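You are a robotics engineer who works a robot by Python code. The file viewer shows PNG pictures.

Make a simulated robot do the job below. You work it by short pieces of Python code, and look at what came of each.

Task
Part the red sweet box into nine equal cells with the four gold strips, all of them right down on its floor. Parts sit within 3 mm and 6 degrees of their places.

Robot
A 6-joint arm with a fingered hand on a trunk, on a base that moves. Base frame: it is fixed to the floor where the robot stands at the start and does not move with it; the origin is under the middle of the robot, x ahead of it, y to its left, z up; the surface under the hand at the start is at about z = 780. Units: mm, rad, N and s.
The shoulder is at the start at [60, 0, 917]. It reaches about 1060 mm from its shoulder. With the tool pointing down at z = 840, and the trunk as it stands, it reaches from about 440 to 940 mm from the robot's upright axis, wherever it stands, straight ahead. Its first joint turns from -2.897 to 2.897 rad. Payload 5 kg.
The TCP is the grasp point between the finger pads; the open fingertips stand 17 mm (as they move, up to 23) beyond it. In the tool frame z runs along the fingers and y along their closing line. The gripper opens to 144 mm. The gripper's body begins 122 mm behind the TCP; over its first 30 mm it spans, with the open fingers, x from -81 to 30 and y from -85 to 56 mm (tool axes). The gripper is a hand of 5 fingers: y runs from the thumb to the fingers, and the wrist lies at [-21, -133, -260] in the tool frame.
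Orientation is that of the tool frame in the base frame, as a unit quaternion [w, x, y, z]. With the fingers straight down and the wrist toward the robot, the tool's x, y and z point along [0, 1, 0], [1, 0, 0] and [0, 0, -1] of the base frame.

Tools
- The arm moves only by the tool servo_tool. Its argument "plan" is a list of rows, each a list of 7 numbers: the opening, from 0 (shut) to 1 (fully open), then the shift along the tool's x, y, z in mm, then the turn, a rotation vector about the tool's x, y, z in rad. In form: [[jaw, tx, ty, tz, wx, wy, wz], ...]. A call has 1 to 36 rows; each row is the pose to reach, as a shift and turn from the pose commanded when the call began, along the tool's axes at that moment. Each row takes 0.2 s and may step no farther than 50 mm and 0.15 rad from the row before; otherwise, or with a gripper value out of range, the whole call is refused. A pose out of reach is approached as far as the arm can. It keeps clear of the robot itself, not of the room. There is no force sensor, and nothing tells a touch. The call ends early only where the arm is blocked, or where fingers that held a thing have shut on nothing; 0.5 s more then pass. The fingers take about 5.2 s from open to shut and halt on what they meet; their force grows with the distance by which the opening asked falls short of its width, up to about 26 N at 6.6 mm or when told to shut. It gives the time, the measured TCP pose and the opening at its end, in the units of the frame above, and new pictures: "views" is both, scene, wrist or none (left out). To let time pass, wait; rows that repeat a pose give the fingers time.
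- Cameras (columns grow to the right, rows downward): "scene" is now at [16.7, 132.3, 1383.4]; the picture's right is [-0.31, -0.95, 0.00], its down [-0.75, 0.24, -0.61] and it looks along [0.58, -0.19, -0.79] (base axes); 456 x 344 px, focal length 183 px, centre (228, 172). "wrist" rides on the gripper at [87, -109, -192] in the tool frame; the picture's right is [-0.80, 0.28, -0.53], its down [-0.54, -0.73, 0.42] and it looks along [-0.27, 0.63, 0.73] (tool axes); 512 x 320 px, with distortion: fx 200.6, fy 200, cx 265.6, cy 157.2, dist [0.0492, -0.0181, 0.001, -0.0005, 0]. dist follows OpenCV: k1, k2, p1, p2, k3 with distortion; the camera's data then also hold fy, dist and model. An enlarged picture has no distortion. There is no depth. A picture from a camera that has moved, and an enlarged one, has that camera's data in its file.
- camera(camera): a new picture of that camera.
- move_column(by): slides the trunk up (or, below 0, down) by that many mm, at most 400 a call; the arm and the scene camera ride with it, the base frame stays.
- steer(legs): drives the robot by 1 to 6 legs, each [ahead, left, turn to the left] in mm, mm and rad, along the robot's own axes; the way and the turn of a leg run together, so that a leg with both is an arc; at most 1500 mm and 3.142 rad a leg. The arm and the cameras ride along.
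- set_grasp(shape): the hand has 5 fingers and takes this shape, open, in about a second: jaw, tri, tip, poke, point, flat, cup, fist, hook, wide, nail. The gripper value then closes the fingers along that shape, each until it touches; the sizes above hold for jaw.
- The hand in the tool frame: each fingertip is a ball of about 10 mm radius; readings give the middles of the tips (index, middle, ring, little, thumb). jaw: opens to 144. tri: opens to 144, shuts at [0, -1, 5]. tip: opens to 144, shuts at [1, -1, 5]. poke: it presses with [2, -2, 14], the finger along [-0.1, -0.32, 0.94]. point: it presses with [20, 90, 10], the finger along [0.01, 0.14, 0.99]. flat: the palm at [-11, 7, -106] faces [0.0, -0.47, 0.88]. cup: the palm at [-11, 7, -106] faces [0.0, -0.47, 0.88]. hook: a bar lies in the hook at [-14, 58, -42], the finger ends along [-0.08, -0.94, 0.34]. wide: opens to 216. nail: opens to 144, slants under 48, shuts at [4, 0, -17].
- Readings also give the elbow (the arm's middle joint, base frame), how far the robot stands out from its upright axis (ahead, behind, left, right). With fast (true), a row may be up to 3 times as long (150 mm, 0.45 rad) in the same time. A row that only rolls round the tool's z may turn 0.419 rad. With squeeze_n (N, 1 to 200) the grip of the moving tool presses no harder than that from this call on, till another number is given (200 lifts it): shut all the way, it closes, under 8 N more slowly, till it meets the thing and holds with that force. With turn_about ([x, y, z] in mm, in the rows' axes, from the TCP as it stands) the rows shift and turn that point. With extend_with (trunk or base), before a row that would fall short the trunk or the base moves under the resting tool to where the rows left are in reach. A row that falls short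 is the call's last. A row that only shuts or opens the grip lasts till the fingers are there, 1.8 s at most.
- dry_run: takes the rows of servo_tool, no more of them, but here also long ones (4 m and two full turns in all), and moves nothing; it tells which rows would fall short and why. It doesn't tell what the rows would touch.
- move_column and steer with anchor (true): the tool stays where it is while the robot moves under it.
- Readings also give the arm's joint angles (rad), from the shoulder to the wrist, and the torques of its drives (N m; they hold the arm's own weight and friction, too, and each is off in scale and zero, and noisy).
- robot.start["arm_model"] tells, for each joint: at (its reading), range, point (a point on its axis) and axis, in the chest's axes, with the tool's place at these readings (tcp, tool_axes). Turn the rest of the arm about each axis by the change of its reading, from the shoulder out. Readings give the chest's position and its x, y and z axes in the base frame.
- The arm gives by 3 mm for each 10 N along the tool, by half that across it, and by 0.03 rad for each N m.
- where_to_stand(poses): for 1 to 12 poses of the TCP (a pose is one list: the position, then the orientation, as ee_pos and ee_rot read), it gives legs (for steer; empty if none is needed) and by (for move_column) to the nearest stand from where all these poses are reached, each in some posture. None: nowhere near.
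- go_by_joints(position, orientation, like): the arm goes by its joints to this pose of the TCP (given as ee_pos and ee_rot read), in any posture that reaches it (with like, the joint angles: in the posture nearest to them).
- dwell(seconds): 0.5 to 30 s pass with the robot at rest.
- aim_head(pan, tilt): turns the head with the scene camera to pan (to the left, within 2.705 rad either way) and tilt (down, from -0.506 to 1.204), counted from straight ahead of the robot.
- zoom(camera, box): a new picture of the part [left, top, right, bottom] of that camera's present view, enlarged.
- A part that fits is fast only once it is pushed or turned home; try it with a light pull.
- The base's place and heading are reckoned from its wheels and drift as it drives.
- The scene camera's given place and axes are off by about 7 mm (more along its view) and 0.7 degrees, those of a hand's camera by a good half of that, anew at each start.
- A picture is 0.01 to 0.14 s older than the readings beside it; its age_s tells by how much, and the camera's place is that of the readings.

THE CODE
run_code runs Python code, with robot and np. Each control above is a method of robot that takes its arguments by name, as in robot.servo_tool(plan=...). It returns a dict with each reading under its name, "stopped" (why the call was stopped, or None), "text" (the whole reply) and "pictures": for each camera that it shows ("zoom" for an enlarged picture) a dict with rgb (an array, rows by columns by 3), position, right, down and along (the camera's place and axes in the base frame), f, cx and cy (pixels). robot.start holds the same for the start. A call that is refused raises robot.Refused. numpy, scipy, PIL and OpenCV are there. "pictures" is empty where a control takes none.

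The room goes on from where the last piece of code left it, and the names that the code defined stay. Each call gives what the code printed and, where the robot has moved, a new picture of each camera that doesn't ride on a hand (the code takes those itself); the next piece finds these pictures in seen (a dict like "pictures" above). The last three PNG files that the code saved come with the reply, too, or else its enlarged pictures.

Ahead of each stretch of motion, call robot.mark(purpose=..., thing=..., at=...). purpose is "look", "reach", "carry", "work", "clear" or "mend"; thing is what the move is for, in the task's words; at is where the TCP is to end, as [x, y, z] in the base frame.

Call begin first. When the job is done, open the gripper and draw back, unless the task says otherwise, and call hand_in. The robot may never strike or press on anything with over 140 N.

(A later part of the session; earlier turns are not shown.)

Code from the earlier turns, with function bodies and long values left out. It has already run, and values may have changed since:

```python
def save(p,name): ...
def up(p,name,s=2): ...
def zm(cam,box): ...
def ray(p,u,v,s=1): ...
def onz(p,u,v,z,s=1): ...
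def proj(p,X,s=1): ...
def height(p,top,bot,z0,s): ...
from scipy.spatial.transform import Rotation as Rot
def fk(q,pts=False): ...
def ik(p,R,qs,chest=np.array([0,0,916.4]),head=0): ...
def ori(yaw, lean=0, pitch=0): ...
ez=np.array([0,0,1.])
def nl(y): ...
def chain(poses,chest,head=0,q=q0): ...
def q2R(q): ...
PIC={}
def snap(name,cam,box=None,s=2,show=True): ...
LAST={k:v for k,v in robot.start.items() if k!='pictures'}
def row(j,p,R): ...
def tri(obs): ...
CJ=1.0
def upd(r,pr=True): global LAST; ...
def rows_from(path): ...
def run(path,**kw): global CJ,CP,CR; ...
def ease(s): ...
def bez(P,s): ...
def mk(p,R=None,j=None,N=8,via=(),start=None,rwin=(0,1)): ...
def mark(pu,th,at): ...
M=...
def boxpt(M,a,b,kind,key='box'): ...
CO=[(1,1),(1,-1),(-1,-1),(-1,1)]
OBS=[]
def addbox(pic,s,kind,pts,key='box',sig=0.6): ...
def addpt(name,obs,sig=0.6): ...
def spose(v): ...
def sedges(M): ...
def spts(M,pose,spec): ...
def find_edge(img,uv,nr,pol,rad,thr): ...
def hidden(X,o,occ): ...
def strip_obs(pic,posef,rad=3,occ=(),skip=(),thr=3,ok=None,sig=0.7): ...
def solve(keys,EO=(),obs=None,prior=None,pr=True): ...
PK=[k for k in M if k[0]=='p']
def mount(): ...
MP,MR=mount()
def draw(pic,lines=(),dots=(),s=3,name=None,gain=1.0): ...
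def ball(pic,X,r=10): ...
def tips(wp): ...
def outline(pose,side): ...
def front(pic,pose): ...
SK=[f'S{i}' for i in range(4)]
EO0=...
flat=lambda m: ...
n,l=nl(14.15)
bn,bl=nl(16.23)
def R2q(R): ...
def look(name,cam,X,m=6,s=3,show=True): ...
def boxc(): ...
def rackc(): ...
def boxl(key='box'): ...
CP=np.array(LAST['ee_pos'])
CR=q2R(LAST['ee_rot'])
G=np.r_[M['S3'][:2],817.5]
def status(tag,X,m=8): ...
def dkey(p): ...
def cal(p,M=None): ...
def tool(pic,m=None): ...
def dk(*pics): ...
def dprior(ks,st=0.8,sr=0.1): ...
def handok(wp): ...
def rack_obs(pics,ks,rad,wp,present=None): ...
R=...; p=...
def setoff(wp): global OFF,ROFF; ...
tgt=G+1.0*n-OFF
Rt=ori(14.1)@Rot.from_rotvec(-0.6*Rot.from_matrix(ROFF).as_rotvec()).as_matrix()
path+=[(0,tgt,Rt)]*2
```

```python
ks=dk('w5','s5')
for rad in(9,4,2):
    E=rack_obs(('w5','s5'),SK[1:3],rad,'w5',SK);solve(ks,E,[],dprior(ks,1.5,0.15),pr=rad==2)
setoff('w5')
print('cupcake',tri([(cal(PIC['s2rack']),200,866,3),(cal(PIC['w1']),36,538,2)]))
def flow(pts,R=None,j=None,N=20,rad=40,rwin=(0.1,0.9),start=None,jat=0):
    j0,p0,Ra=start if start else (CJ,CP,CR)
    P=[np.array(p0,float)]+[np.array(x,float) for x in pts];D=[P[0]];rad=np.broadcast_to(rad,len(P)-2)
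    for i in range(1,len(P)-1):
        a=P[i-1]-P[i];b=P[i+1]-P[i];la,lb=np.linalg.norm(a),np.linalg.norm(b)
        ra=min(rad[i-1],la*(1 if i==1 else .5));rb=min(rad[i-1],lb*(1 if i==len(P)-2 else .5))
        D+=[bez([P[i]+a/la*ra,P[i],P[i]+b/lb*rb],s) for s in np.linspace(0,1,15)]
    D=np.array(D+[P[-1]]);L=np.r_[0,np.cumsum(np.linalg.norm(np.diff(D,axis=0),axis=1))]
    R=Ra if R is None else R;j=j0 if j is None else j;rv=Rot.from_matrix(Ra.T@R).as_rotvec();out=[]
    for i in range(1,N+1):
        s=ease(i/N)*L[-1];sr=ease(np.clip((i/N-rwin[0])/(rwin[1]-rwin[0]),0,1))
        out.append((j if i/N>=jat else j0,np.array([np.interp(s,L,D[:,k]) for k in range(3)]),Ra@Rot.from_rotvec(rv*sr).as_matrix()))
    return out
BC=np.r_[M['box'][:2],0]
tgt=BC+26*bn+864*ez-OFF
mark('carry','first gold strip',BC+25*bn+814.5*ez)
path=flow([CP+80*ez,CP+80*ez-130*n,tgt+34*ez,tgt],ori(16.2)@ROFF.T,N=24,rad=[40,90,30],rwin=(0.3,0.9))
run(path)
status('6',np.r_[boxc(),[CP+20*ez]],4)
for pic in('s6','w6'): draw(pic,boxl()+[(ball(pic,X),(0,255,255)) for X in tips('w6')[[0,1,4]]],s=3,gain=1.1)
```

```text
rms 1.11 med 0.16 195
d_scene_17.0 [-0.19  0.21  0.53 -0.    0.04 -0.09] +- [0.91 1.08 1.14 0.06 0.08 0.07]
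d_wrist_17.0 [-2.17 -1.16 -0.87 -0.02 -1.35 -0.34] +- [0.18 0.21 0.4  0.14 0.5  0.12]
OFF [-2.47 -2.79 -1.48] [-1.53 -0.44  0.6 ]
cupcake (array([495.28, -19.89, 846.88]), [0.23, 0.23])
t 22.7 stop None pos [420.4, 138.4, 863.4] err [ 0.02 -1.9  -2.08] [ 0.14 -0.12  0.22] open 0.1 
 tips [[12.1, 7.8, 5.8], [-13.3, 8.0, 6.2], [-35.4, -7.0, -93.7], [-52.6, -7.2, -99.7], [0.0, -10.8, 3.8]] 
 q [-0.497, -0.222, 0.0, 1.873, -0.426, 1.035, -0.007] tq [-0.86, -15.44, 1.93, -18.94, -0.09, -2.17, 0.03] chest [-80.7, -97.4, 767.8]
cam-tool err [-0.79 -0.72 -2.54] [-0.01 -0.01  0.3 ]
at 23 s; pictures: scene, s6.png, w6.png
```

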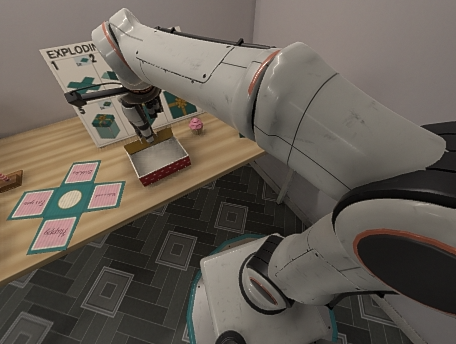

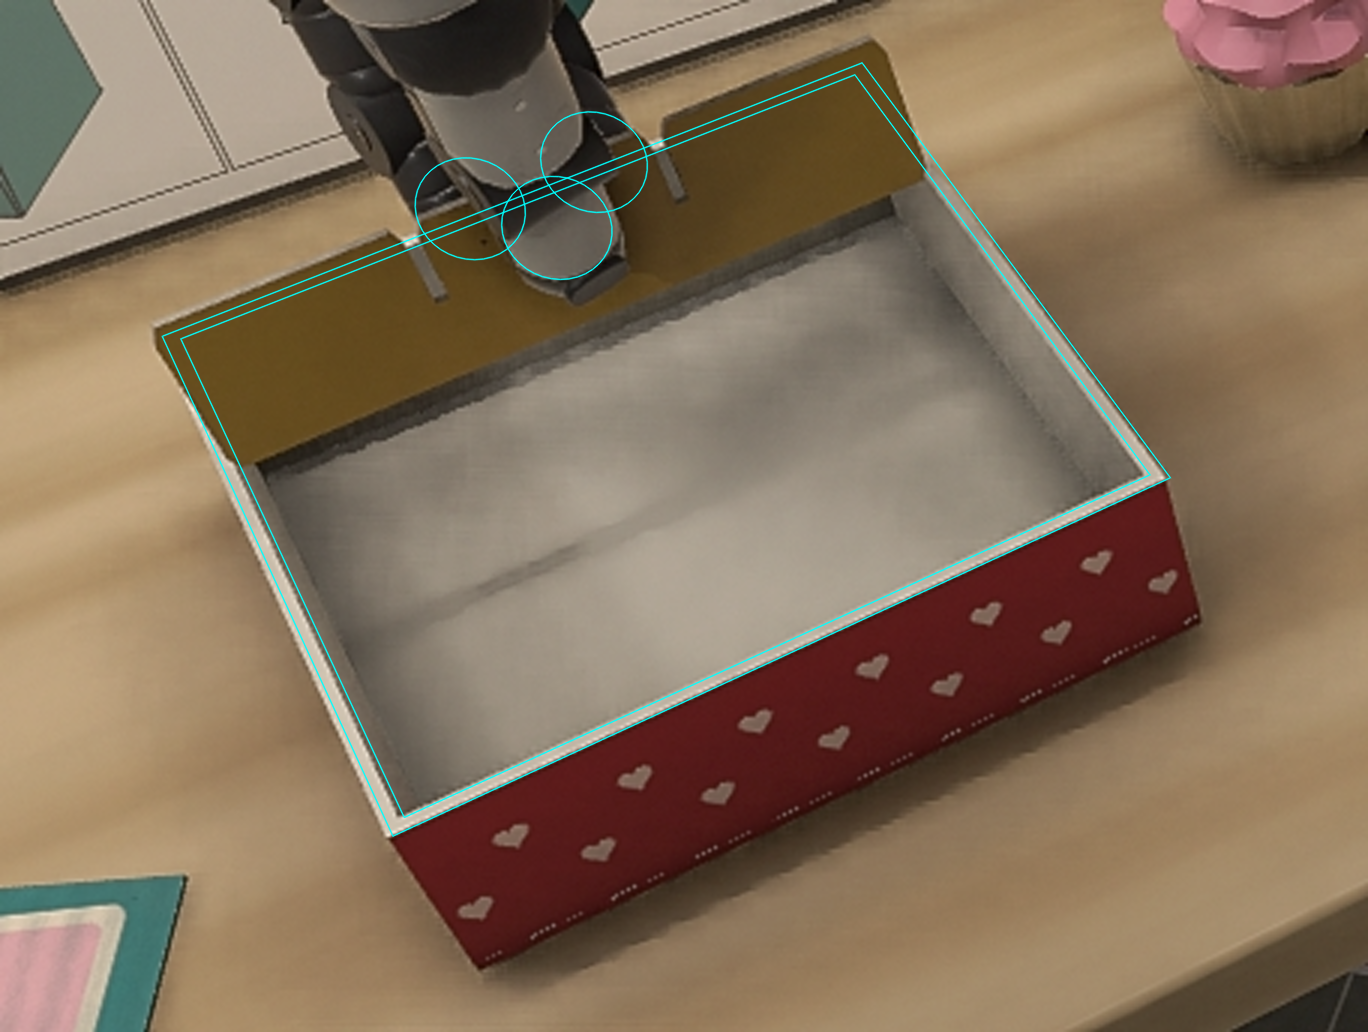

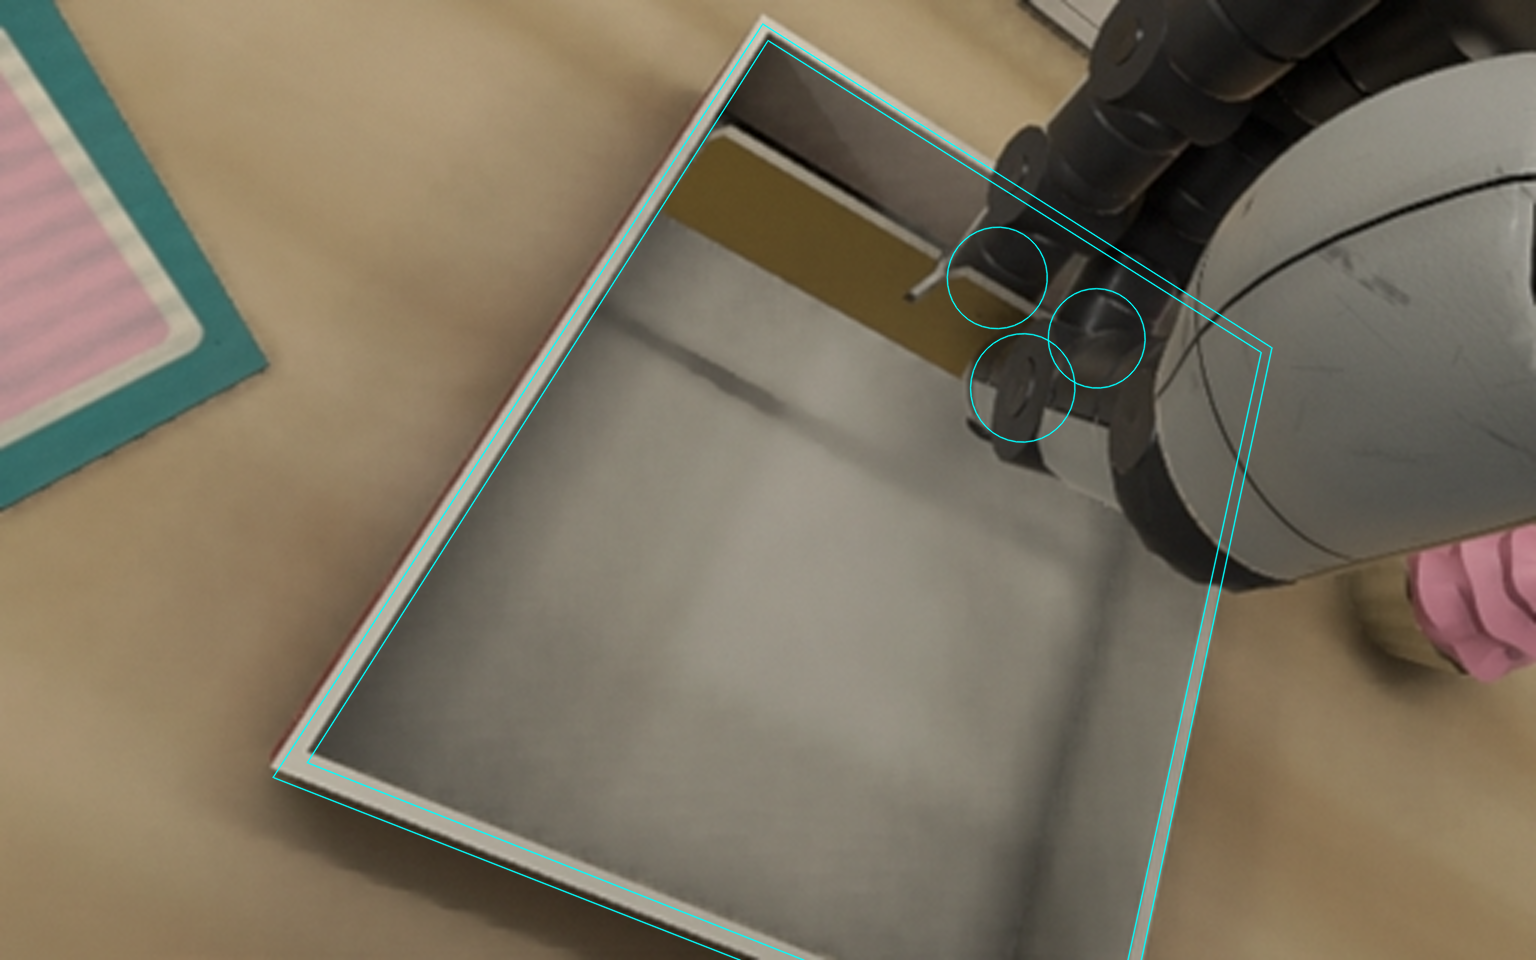

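```python
def bpts(M,spec,key):
    x,y,z,yaw=M[key];W,t,H,D=M['bdim'];N,L=nl(yaw);C=np.array(CO+CO[:1],float);k=spec[:,0].astype(int);f=spec[:,1:2]
    ab=(C[k]*(1-f)+C[k+1]*f)*(W/2+t*spec[:,2:3])
    return np.array([x,y,z])+ab[:,:1]*N+ab[:,1:]*L-spec[:,3:4]*H*ez
def box_obs(pic,rad,occ=(),ok=None,key='box',sig=0.7):
    p=cal(PIC[pic]);img=p['rgb'][...,2].astype(float)*.5+p['rgb'][...,1]*.5;spec=[];Q=[];Nn=[]
    for k in range(4):
        for o in(0,1):
            for f in np.linspace(0.03,0.97,26):
                X=bpts(M,np.array([[k,f,o,0],[k,f+.01,o,0],[k,f,1-o,0]]),key)
                if hidden(X[0],p['position'],occ) or (ok and not ok(X[0],p)): continue
                u=proj(p,X);tg=u[1]-u[0];tg/=np.linalg.norm(tg);nr=np.array([-tg[1],tg[0]])
                if nr@(u[2]-u[0])<0: nr=-nr
                e=find_edge(img,u[0],nr,1,rad,6)
                if e is not None: spec.append([k,f,o,0]);Q.append(e);Nn.append(nr)
    spec=np.array(spec).reshape(-1,4)
    return (pic,lambda M:bpts(M,spec,key),np.array(Q).reshape(-1,2),np.array(Nn).reshape(-1,2),sig)
def inbox(pose,key='box'):
    c,R=pose;N,L=nl(M[key][3]);B=np.stack([N,L,ez],1);o=M[key][:3]-M['bdim'][3]*ez
    return B.T@(c-o),B.T@R
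def rep(name,pose,key='box'):
    c,R=inbox(pose,key);L,H=M['sdim'][:2];u=R[:,0];w=R[:,2]*np.sign(R[2,2]);u=u*np.sign(u[np.argmax(abs(u))])
    print(name,'bottom mid (n,l,h)',c-H/2*w,'top mid',c+H/2*w,'dir deg',np.degrees(np.arcsin(u)),'tilt deg',np.degrees(np.arcsin(w[:2])))
p,R=tool('w6');M['A']=np.r_[p+R@np.array([0,-1,14.3]),16.2,0,0]
ks=dk('w6','s6');ok=handok('w6')
for rad in(6,3):
    Eb=[box_obs(k,rad,[spose(M['A'])],ok) for k in('w6','s6')];solve(ks,Eb,[],dprior(ks,1.5,0.15),pr=rad==3)
p,R=tool('w6');M['A']=np.r_[p+R@np.array([0,-1,14.3]),16.2,0,0];ok=handok('w6')
for rad in(6,3,2):
    E=[strip_obs(k,lambda M:spose(M['A']),rad,ok=ok) for k in('w6','s6')];solve(['A'],E,[],pr=rad==2)
rep('A',spose(M['A']));setoff('w6');print('in hand',R.T@(M['A'][:3]-p))
for pic in('s6','w6'): draw(pic,boxl()+[(front(pic,spose(M['A'])),(0,255,0))],np.concatenate([e[2] for e in E+Eb if e[0]==pic]),s=3)
```

```text
rms 0.32 med 0.24 260
d_scene_22.7 [ 0.52 -0.65 -0.31 -0.02  0.02 -0.01] +- [0.72 0.96 0.87 0.09 0.11 0.06]
d_wrist_22.7 [-0.81 -1.44 -1.65  0.03 -0.06 -0.02] +- [0.12 0.11 0.15 0.1  0.15 0.06]
rms 0.91 med 0.48 126
A [417.16 138.09 848.44  16.38   4.69   1.01] +- [0.29 0.11 0.26 0.36 0.26 0.3 ]
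A bottom mid (n,l,h) [23.98  0.45 48.9 ] top mid [26.91  1.09 84.65] dir deg [-0.23 88.96 -1.01] tilt deg [4.68 1.02]
OFF [-1.6  -2.16 -4.19] [-0.08 -0.    0.32]
in hand [ 0.32 -1.25 12.89]
at 23 s; pictures: s6.png, w6.png
```

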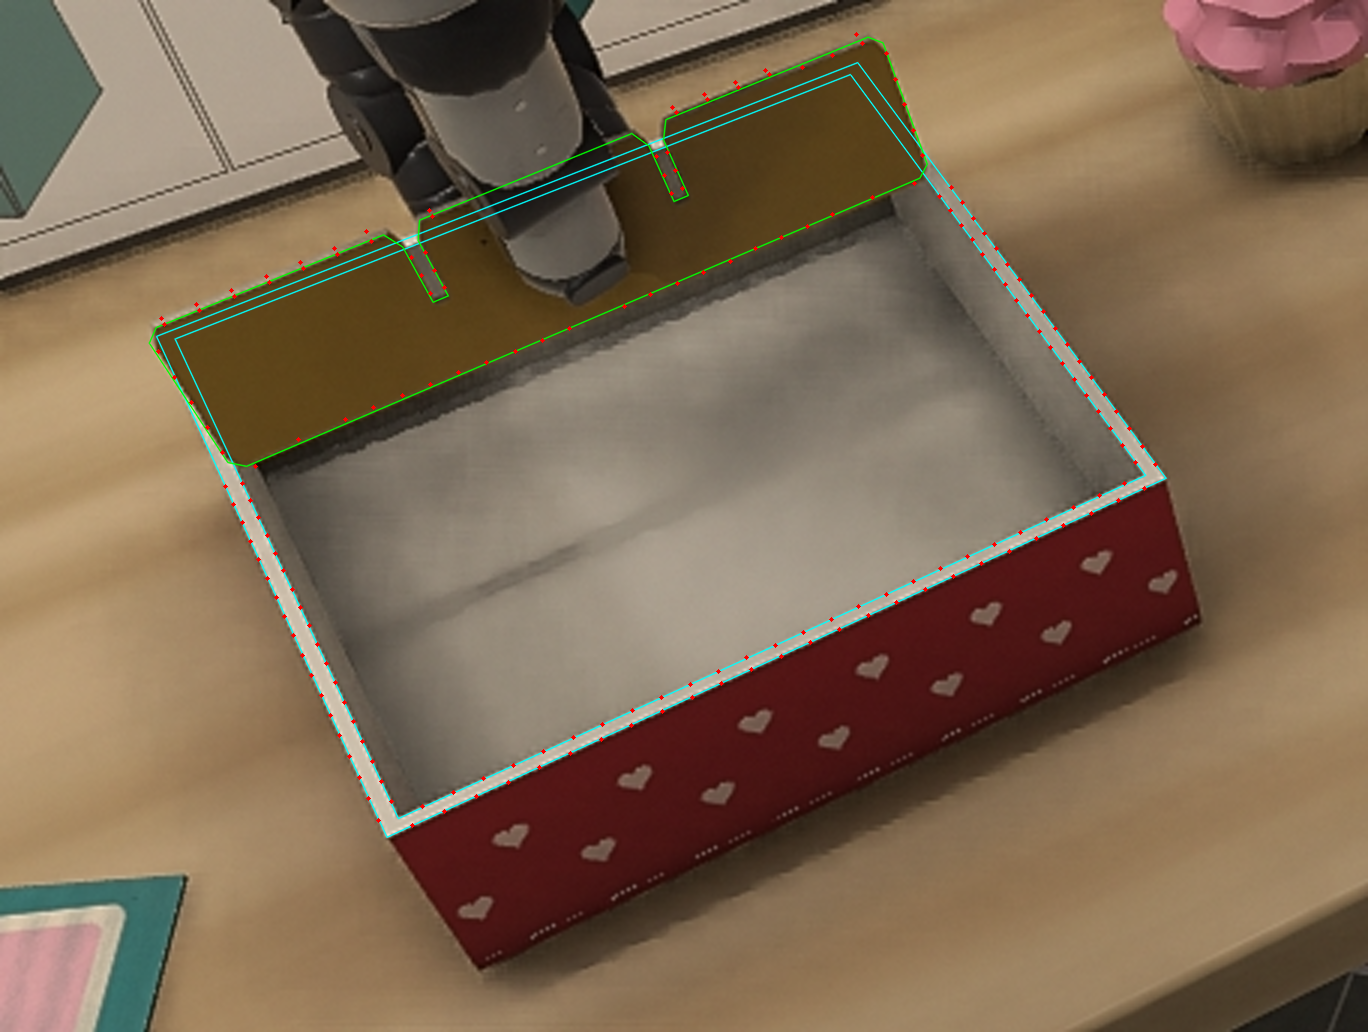

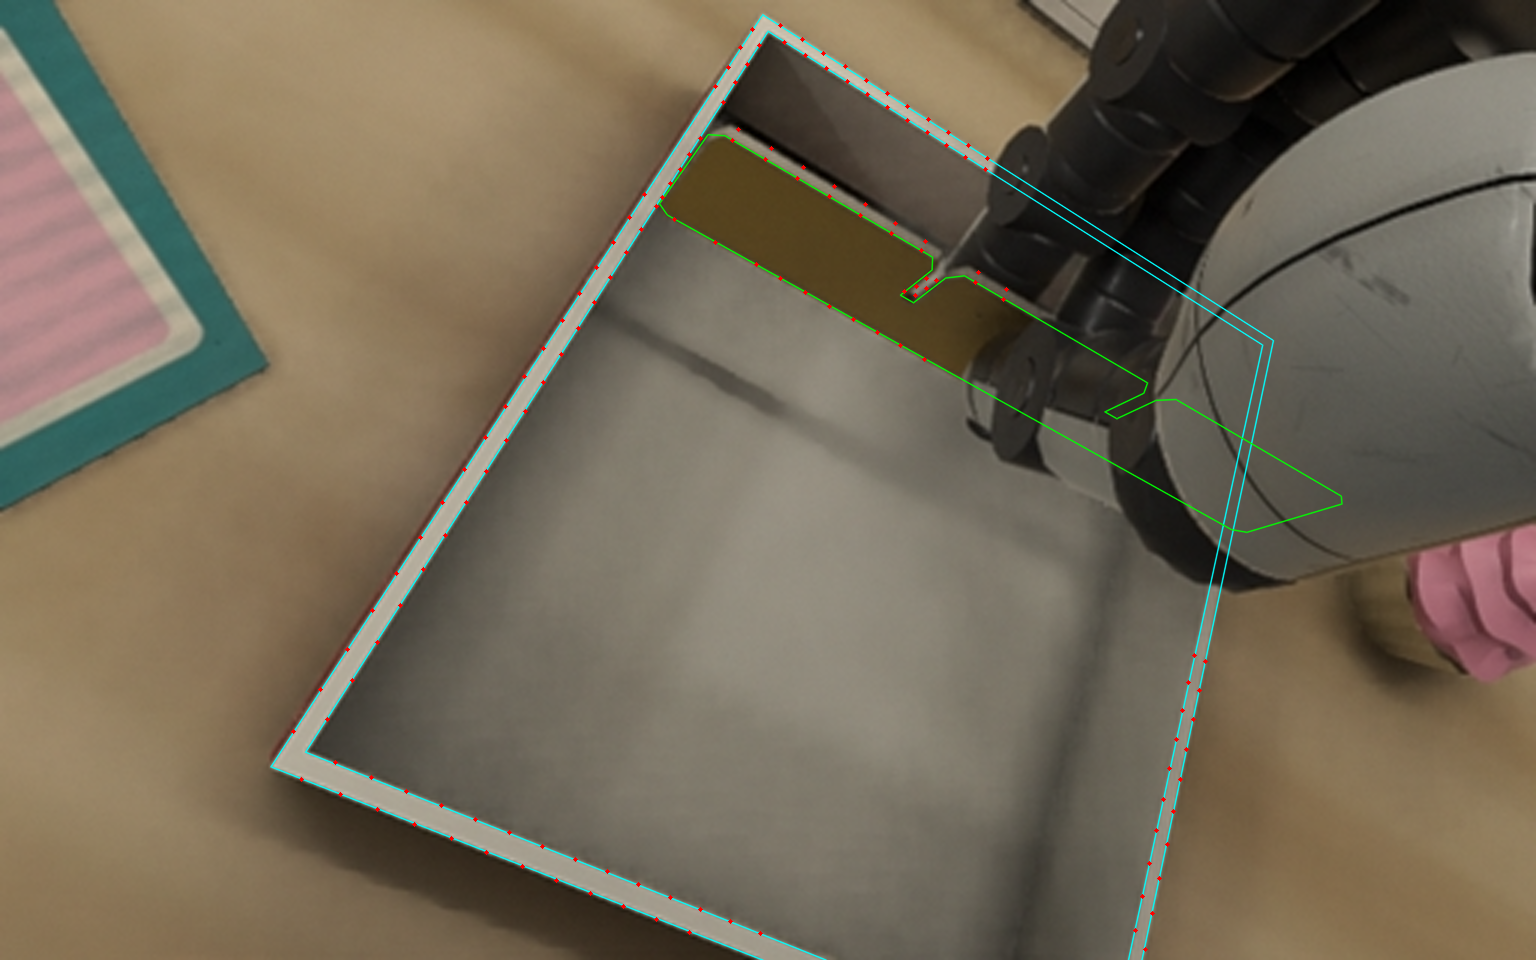

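```python
def strip_obs(pic,posef,rad=3,occ=(),skip=(),thr=3,ok=None,sig=0.7):
    p=cal(PIC[pic]);c,R=posef(M);o=R.T@(p['position']-c);sv=np.sign(o[1]);I=p['rgb'].astype(float);blue=I[...,2];rat=100*(I[...,2]+3)/(I[...,0]+3);spec=[];Q=[];Nn=[]
    for k,(a,b,m) in enumerate(sedges(M)):
        if k in skip: continue
        ln=np.hypot(b[0]-a[0],b[1]-a[1]);vis=(o[0]-a[0])*m[0]+(o[2]-a[1])*m[1]>0
        m3=R@np.array([m[0],0,m[1]])
        for side,pol in [(sv,1)]+([(-sv,-1)] if vis and m3[2]>0.7 else []):
            for f in np.linspace(0,1,max(3,int(ln/4))):
                X=spts(M,(c,R),np.array([[k,f,side],[k,f+0.01,side]]))
                if hidden(X[0],p['position'],occ) or (ok and not ok(X[0],p)): continue
                u=proj(p,np.r_[X,[X[0]+m3]]);tg=u[1]-u[0];tg/=np.linalg.norm(tg);nr=np.array([-tg[1],tg[0]])
                if nr@(u[2]-u[0])<0: nr=-nr
                if pol>0:
                    e=find_edge(rat,u[0],nr,1,rad+0.5,4)
                    if e is not None:
                        e2=find_edge(blue,e,nr,1,1.5,thr)
                        if e2 is not None: e=e2
                else: e=find_edge(blue,u[0],nr,-1,min(rad,2),4)
                if e is not None: spec.append([k,f,side]);Q.append(e);Nn.append(nr)
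    spec=np.array(spec).reshape(-1,3)
    return (pic,lambda M:spts(M,posef(M),spec),np.array(Q).reshape(-1,2),np.array(Nn).reshape(-1,2),sig)
O=outline(spose(M['A']),1)
look('w6z','wrist',O[(O-M['A'][:3])@bl>0],10,show=False)
for rad in(3,2):
    E=[strip_obs(k,lambda M:spose(M['A']),rad,ok=ok) for k in('w6z','s6')];solve(['A'],E,[],pr=rad==2)
rep('A',spose(M['A']))
for pic in('s6','w6z'): draw(pic,boxl()+[(front(pic,spose(M['A'])),(0,255,0))],np.concatenate([e[2] for e in E+Eb if e[0]==pic]),s=3)
```

```text
rms 1.01 med 0.51 141
A [417.16 137.65 848.1   16.24   5.03   1.  ] +- [0.12 0.07 0.17 0.16 0.08 0.2 ]
A bottom mid (n,l,h) [23.75  0.03 48.56] top mid [26.89  0.66 84.29] dir deg [-0.1  89.   -0.99] tilt deg [5.03 1.  ]
at 23 s; pictures: s6.png, w6z.png
```

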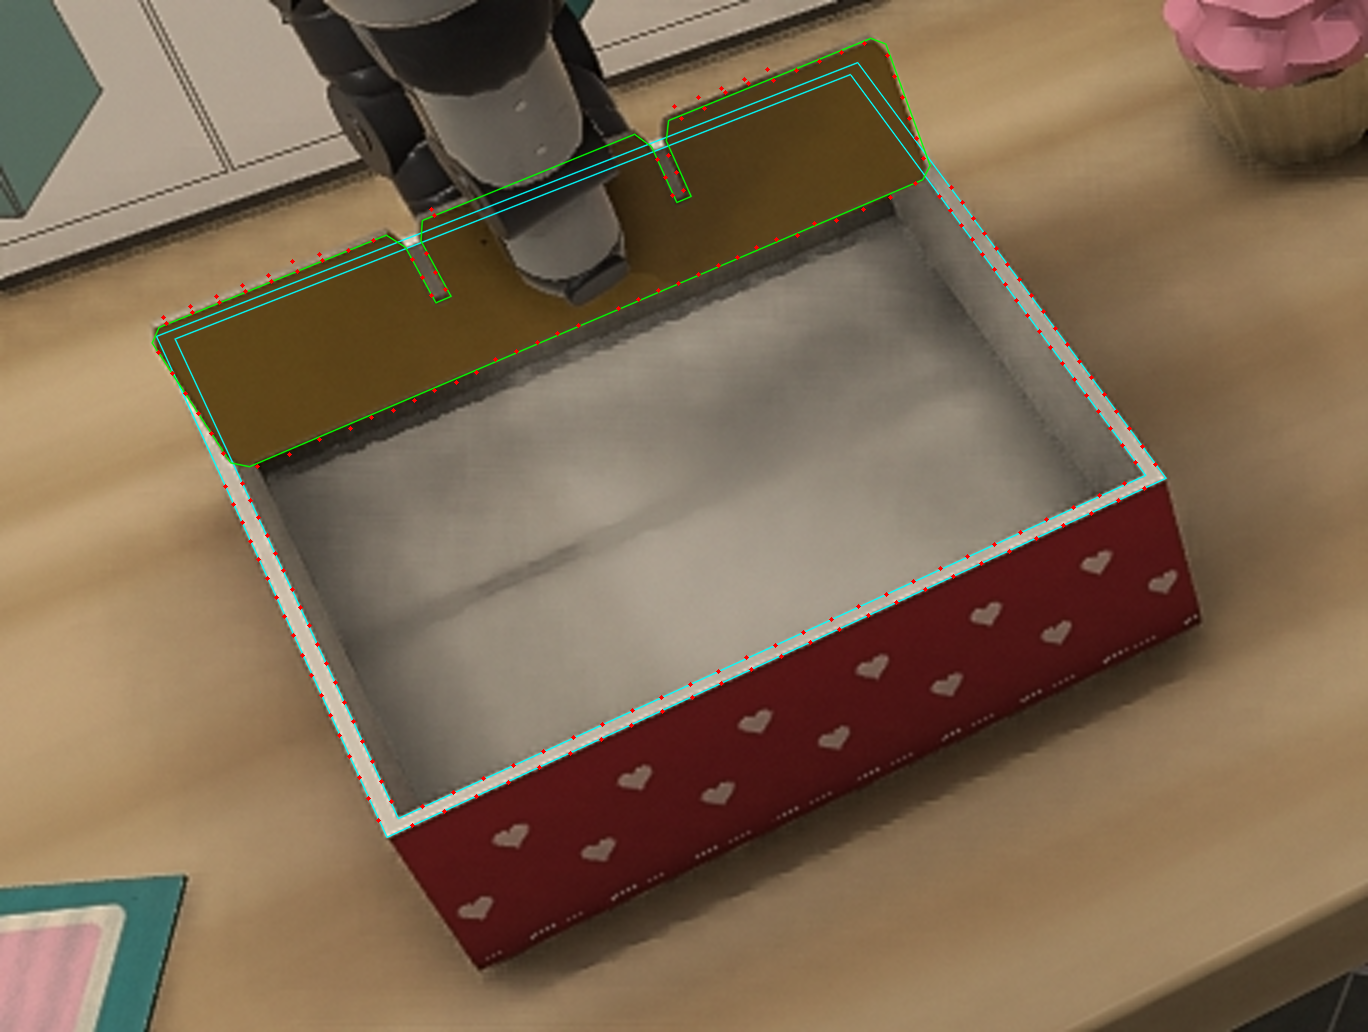

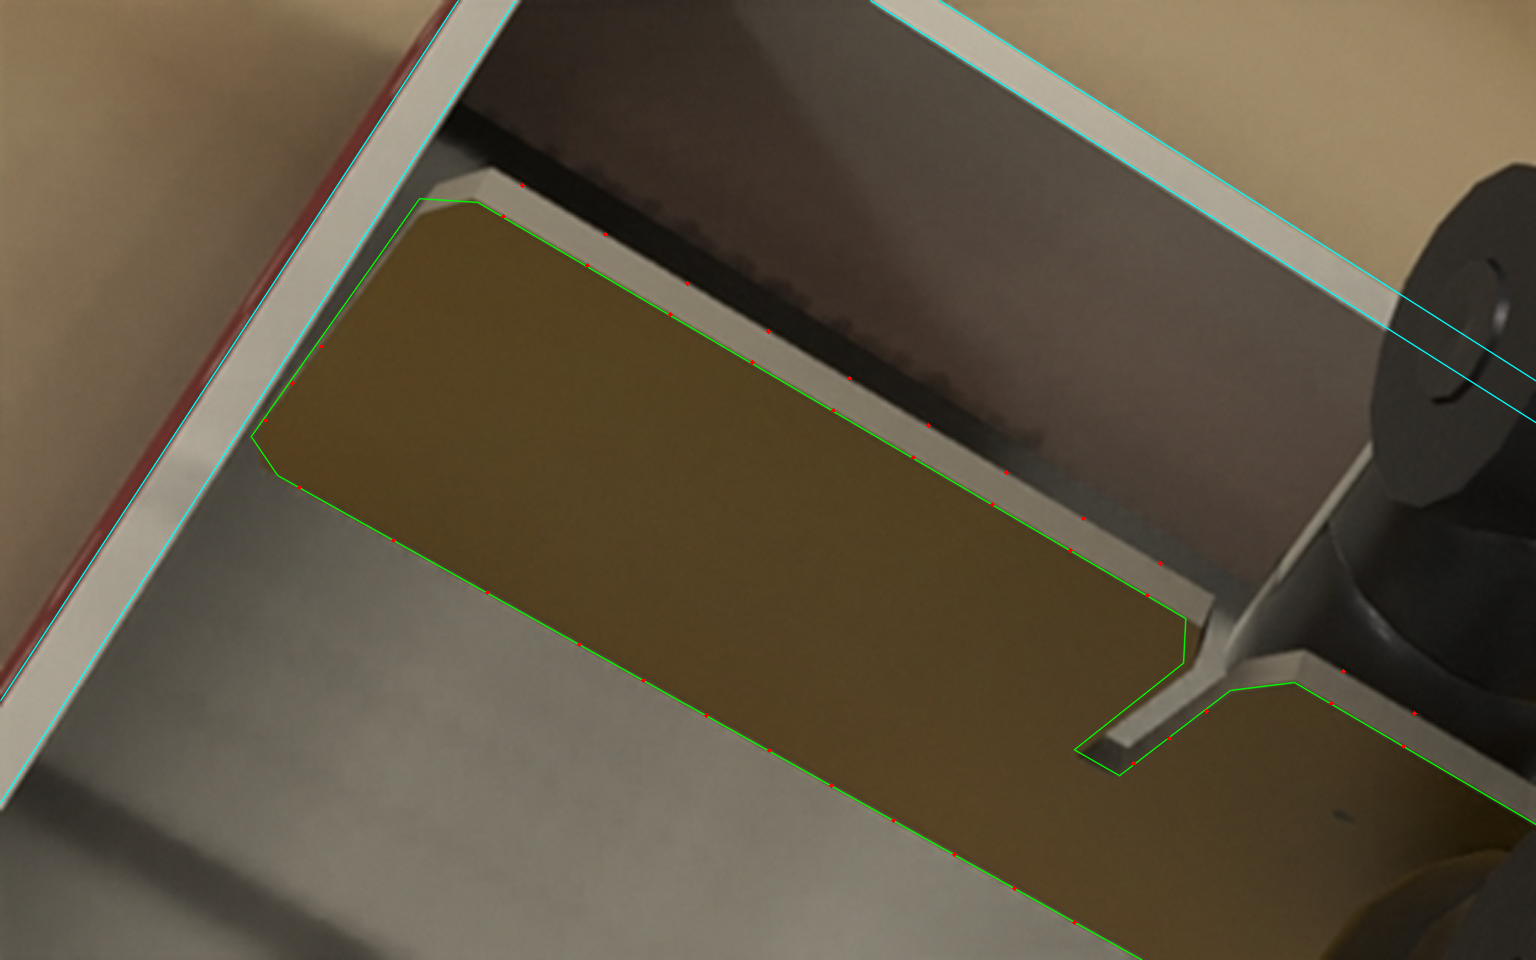

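```python
import time;t0=time.time()
Eold=EO0+rack_obs(('w3rack','s3rack'),SK[1:],2,'w3',SK)+rack_obs(('w4','s4'),SK[1:],2,'w4',SK)+[box_obs(k,3) for k in('z3','s2box','s3box','w0box')]
ks=dk(*[e[0] for e in Eold+Eb],*[o[0] for o in OBS])
for it in range(2):
    E6=[strip_obs(k,lambda M:spose(M['A']),r_,ok=ok,sig=sg) for k,r_,sg in(('w6z',4,1.0),('s6',2,0.7))]
    solve(['scene','wrist','box','bdim','sdim','A']+SK+PK+ks,Eold+Eb+E6,prior=lambda m:np.r_[flat(m),dprior(ks,0.7,0.08)(m)],pr=it==1)
rep('A',spose(M['A']));setoff('w6');print(time.time()-t0)
draw('w6z',boxl()+[(front('w6z',spose(M['A'])),(0,255,0))],E6[0][2],s=2)
```

```text
rms 0.51 med 0.12 3001
scene [ 0.57 -2.13 -5.45 -0.04 -0.3   0.49] +- [1.58 1.01 1.78 0.05 0.08 0.1 ]
wrist [-1.82  0.12  9.36  0.34  0.22  0.23] +- [0.79 0.77 1.35 0.1  0.12 0.11]
box [393.57 130.51 823.9   16.11] +- [1.19 0.96 0.89 0.11]
bdim [150.19   3.2   44.22  42.35] +- [0.29 0.03 0.42 0.51]
sdim [149.01  36.11   2.25  25.08   2.77] +- [0.28 0.13 0.02 0.06 0.08]
A [417.76 137.99 848.34  16.61   4.52   0.49] +- [1.17 0.94 0.88 0.21 0.2  0.2 ]
S0 [ 577.49 -194.47  803.26   14.1    -0.06   -0.02] +- [1.01 0.6  0.78 0.12 0.18 0.05]
S1 [ 612.4  -185.72  803.29   14.14    0.19   -0.04] +- [1.   0.57 0.78 0.12 0.17 0.05]
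S2 [ 647.44 -176.89  803.25   14.13    0.04   -0.04] +- [0.99 0.56 0.78 0.12 0.14 0.05]
S3 [ 682.35 -167.85  803.22   14.04    0.05    0.02] +- [0.99 0.56 0.78 0.13 0.16 0.05]
pBR [603.48 -77.78 783.93] +- [1.05 0.63 0.93]
pFr [604.65 -68.26 790.41] +- [1.05 0.64 0.88]
pTe [602.24 -44.8  794.76] +- [1.05 0.66 0.93]
pTL [ 662.81  364.85 1045.63] +- [2.7  1.67 1.98]
pBL [515.46 332.83 787.1 ] +- [1.59 1.35 2.16]
pTR [ 750.45  -46.64 1044.72] +- [1.69 0.77 1.06]
pRL [ 550.57 -150.11  784.83] +- [1.05 0.66 0.98]
pRR [ 574.82 -246.52  784.18] +- [1.07 0.71 1.02]
pRa [ 556.57 -148.94  794.62] +- [1.04 0.66 0.97]
d_scene_0.0 [ 0.03  0.2   0.31 -0.   -0.01  0.06] +- [0.43 0.48 0.54 0.05 0.05 0.05]
d_scene_11.6 [-0.1  -0.31  0.07  0.    0.02 -0.02] +- [0.41 0.5  0.47 0.04 0.05 0.05]
d_scene_13.5 [ 0.2  -0.04 -0.34 -0.01 -0.01 -0.02] +- [0.59 0.6  0.67 0.05 0.05 0.05]
d_scene_22.7 [-0.32 -0.18  0.01  0.03  0.   -0.05] +- [0.52 0.59 0.52 0.06 0.06 0.06]
d_scene_8.5 [ 0.18  0.33 -0.03 -0.01 -0.    0.03] +- [0.41 0.48 0.46 0.04 0.05 0.05]
d_wrist_0.0 [-0.15  0.52 -0.36  0.03  0.02  0.01] +- [0.55 0.67 0.52 0.08 0.08 0.05]
d_wrist_11.6 [ 0.17  0.05  0.89  0.01 -0.04 -0.03] +- [0.41 0.42 0.49 0.08 0.09 0.05]
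d_wrist_13.5 [ 0.22 -0.71 -0.36  0.03 -0.13 -0.  ] +- [0.43 0.45 0.47 0.08 0.14 0.05]
d_wrist_22.7 [ 0.27 -0.54 -0.31 -0.07  0.02  0.  ] +- [0.59 0.71 0.5  0.09 0.08 0.06]
d_wrist_6.0 [-0.77  0.29 -0.26  0.03  0.05  0.01] +- [0.58 0.5  0.51 0.07 0.09 0.05]
d_wrist_8.5 [ 0.18  0.32  0.72 -0.03  0.01  0.  ] +- [0.4  0.43 0.45 0.08 0.08 0.05]
A bottom mid (n,l,h) [23.89  0.3  48.79] top mid [26.73  0.64 84.78] dir deg [-0.54 89.28 -0.49] tilt deg [4.51 0.53]
OFF [-0.52 -1.26 -2.86] [ 0.03 -0.08  0.3 ]
18.10787534713745
at 23 s; pictures: w6z.png
```

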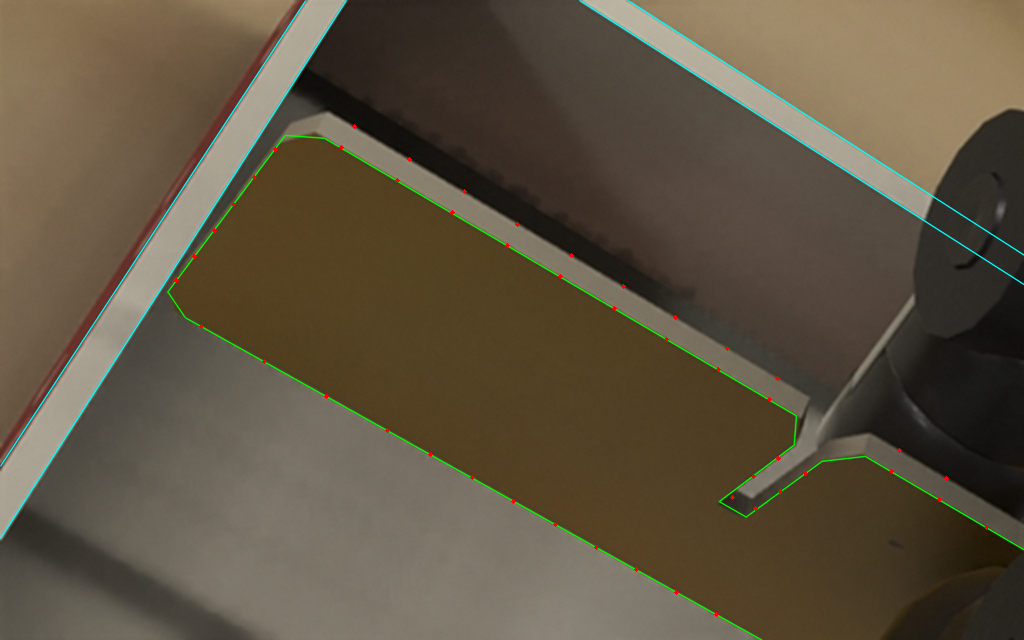

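```python
def goal(cur,des):
    D=des[1]@cur[1].T;return des[0]+D@(CP-cur[0]),D@CR
def lowpose(nn,h,ll=0):
    N,L=nl(M['box'][3]);return spose(np.r_[M['box'][:3]+nn*N+ll*L+(h+18-M['bdim'][3])*ez,M['box'][3],0,0])
def inhand(key,wp):
    p,R=tool(wp);c,Q=spose(M[key]);return R.T@(c-p),R.T@Q
def vec(pose,yaw0=None):
    c,Q=pose;B=np.stack([[0,1,0],[-1,0,0],[0,0,1.]],1)
    e=Rot.from_matrix(B.T@Q).as_euler('ZXY',degrees=True);return np.r_[c,e]
def predict(key,wp,IH):
    p,R=tool(wp);M[key]=vec((p+R@IH[0],R@IH[1]))
assert np.allclose(vec(spose(M['A'])),M['A'])
IH=inhand('A','w6');print(IH[0])
cur=spose(M['A']+[0,0,0,-0.15,0.15,0.15])
p1,R1=goal(cur,lowpose(25,45));p2,R2=goal(cur,lowpose(25,3.5))
path=mk(p1,R1,N=4);path+=mk(p2,R2,N=10,start=path[-1])
run(path)
def rimok(X,p):
    o=p['position'];z=M['box'][2]
    if X[2]>z: return True
    Y=o+(X-o)*(z-o[2])/(X[2]-o[2])-M['box'][:3];N,L=nl(M['box'][3]);return max(abs(Y@N),abs(Y@L))<M['bdim'][0]/2-1.2
def measure(tag,held=None,free=(),fixed=(),show=True,rads=(5,3,2),take=True):
    w,s,wz='w'+tag,'s'+tag,'w'+tag+'z'
    if take:
        look(w,'wrist',np.r_[boxc(),[CP+20*ez]],4,show=False);look(s,'scene',np.r_[boxc(),outline(spose(M[held]),1)] if held and CP[2]>840 and abs(M[held][1]-130)<60 else boxc(),4,show=False)
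    ks=dk(w,s);al=([held] if held else [])+list(free)+list(fixed);b0=M['box'].copy()
    for rad in(7,3):
        if held: predict(held,w,IH)
        ok=handok(w);Eb=[box_obs(k,rad,[spose(M[j]) for j in al],ok) for k in(w,s)]
        solve(ks+['box'],Eb,[],lambda m:np.r_[dprior(ks,0.7,0.08)(m),(m['box']-b0)/[1.5,1.5,0.01,1]],pr=False)
    if held: predict(held,w,IH)
    if take:
        p,R=tool(w);O=np.concatenate([outline(spose(M[k]),1) for k in al[:1]]);look(wz,'wrist',O[(O-O.mean(0))@R[:,0]>0],18,show=False)
    ok=handok(w);ok2=lambda X,p:ok(X,p) and rimok(X,p);fk_=([held] if held else [])+list(free);m0={k:M[k].copy() for k in fk_}
    for rad in rads:
        E=[strip_obs(k,(lambda M,j=j:spose(M[j])),rad*mu,[spose(M[i]) for i in al if i!=j],ok=ok2,sig=sg) for j in fk_ for k,mu,sg in((w,1,.7),(wz,1.7,1.),(s,1,.7))]
        r=solve(fk_+ks+['box'],E+Eb,[],lambda m:np.r_[dprior(ks,0.7,0.08)(m),(m['box']-b0)/[1.5,1.5,0.01,1],np.concatenate([(m[k]-m0[k])/3 for k in fk_])],pr=False)
    print('box',M['box'],'moved',M['box']-b0,'rms',np.sqrt(np.mean(r.fun**2)).round(2),[len(e[2]) for e in E])
    for k in fk_: rep(k,spose(M[k]))
    setoff(w)
    if held: h=inhand(held,w);print('in hand',h[0],'change',h[0]-IH[0],np.degrees(Rot.from_matrix(h[1]@IH[1].T).as_rotvec()))
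    if show:
        for pic in(s,w,wz): draw(pic,boxl()+[(front(pic,spose(M[k])),(0,255,0)) for k in al],np.concatenate([e[2] for e in E if e[0]==pic]),s=2)
measure('7','A')
```

```text
[-0.51 -1.92 14.35]
t 26.0 stop None pos [418.2, 137.9, 817.9] err [-0.73 -1.27 -2.52] [-0.02 -0.14  0.35] open 0.1 
 tips [[12.1, 7.8, 5.8], [-13.3, 8.0, 6.2], [-35.4, -7.0, -93.7], [-52.6, -7.2, -99.7], [0.0, -10.8, 3.8]] 
 q [-0.506, -0.281, 0.0, 2.061, -0.417, 0.789, 0.145] tq [-1.61, -13.61, 1.55, -19.12, -0.23, -2.23, 0.09] chest [-80.8, -97.5, 767.8]
box [394.22 131.76 823.9   16.26] moved [ 0.64  1.25 -0.    0.15] rms 0.38 [43, 43, 92]
A bottom mid (n,l,h) [23.88 -0.    4.66] top mid [24.12 -0.79 40.76] dir deg [-0.85 88.48  1.26] tilt deg [ 0.38 -1.26]
OFF [-0.21 -0.91 -1.93] [-0.2  -0.13  0.4 ]
in hand [-0.02 -2.17 14.13] change [ 0.49 -0.25 -0.22] [ 0.76  1.22 -0.88]
at 26 s; pictures: scene, s7.png, w7.png, w7z.png
```

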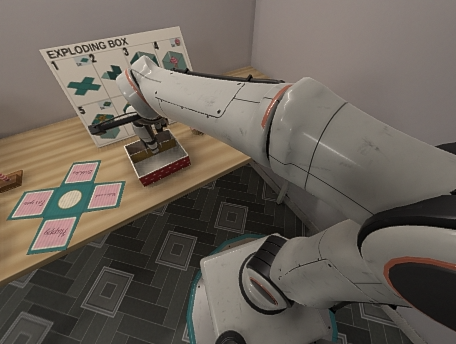

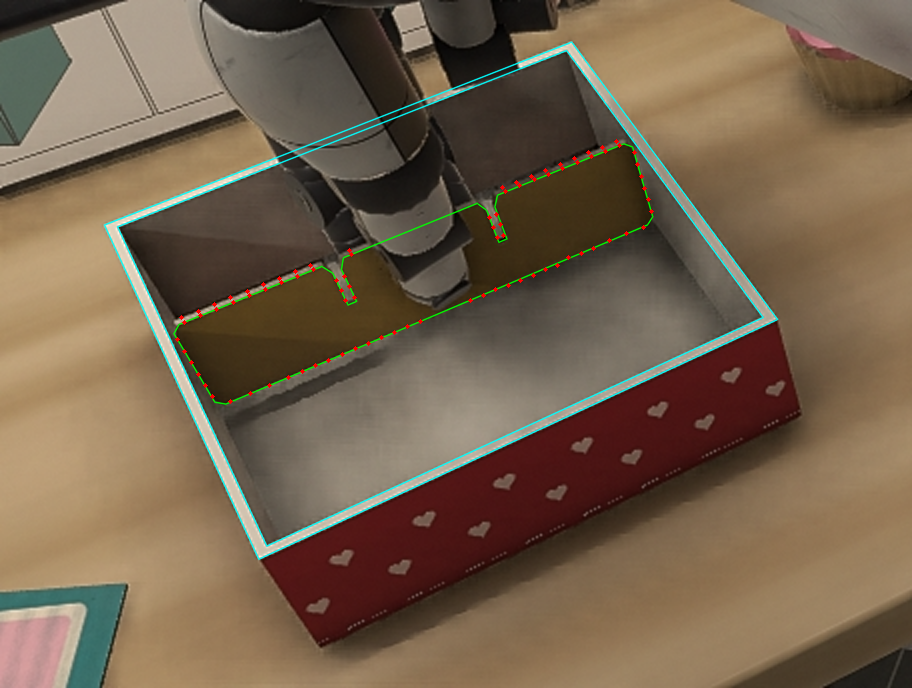

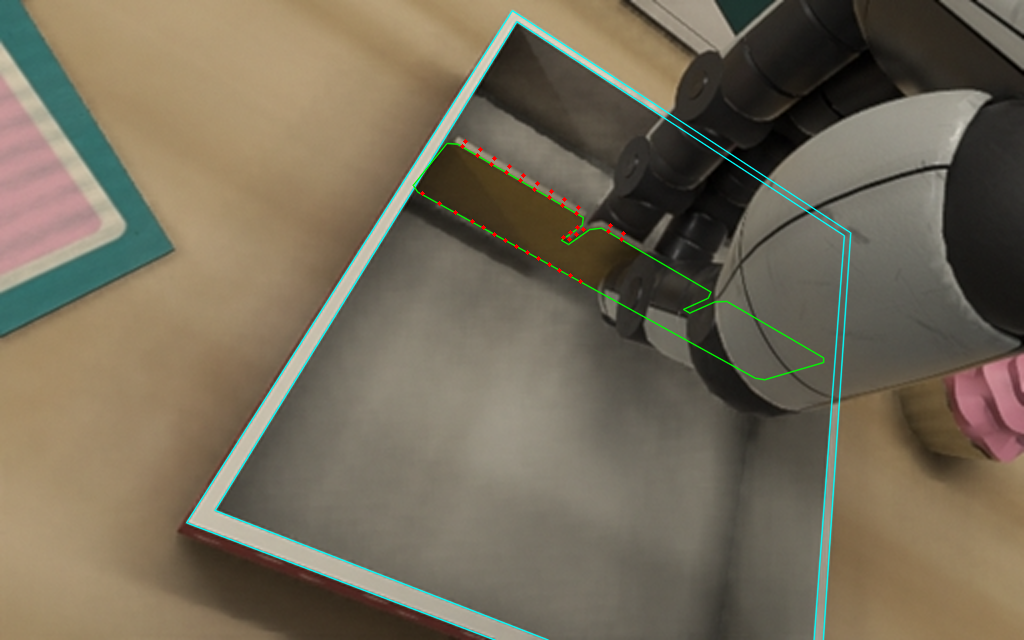

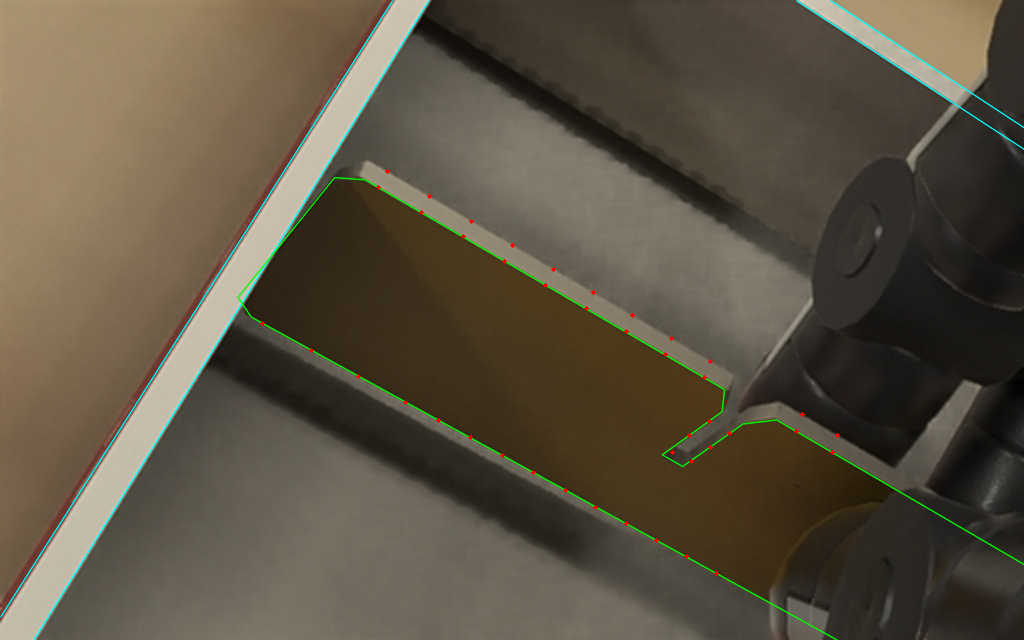

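```python
IH=inhand('A','w7')
cur=spose(M['A']+[0,0,0,-0.2,0,0.3])
p2,R2=goal(cur,lowpose(25,0.0,-0.2))
run(mk(p2,R2,N=5,via=[p2+3*ez]))
measure('8','A')
```

```text
t 27.3 stop None pos [420.3, 138.4, 814.5] err [ 0.63 -1.45 -1.21] [-0.36  0.1   0.05] open 0.1 
 tips [[12.1, 7.8, 5.8], [-13.3, 8.0, 6.2], [-35.4, -7.0, -93.7], [-52.6, -7.2, -99.7], [0.0, -10.8, 3.8]] 
 q [-0.522, -0.281, 0.0, 2.073, -0.463, 0.773, 0.195] tq [-1.72, -14.47, 1.5, -17.83, -0.35, -2.19, -0.02] chest [-80.8, -97.5, 767.8]
box [393.88 131.89 823.9   16.29] moved [-0.33  0.14  0.    0.03] rms 0.56 [43, 43, 90]
A bottom mid (n,l,h) [24.98 -0.34  0.22] top mid [25.38 -0.38 36.32] dir deg [ 0.35 89.64  0.07] tilt deg [ 0.63 -0.07]
OFF [-0.3  -0.77 -1.53] [-0.35 -0.07  0.04]
in hand [-0.13 -2.27 14.23] change [-0.11 -0.1   0.11] [ 0.77 -0.34  0.87]
at 27 s; pictures: scene, s8.png, w8.png, w8z.png
```

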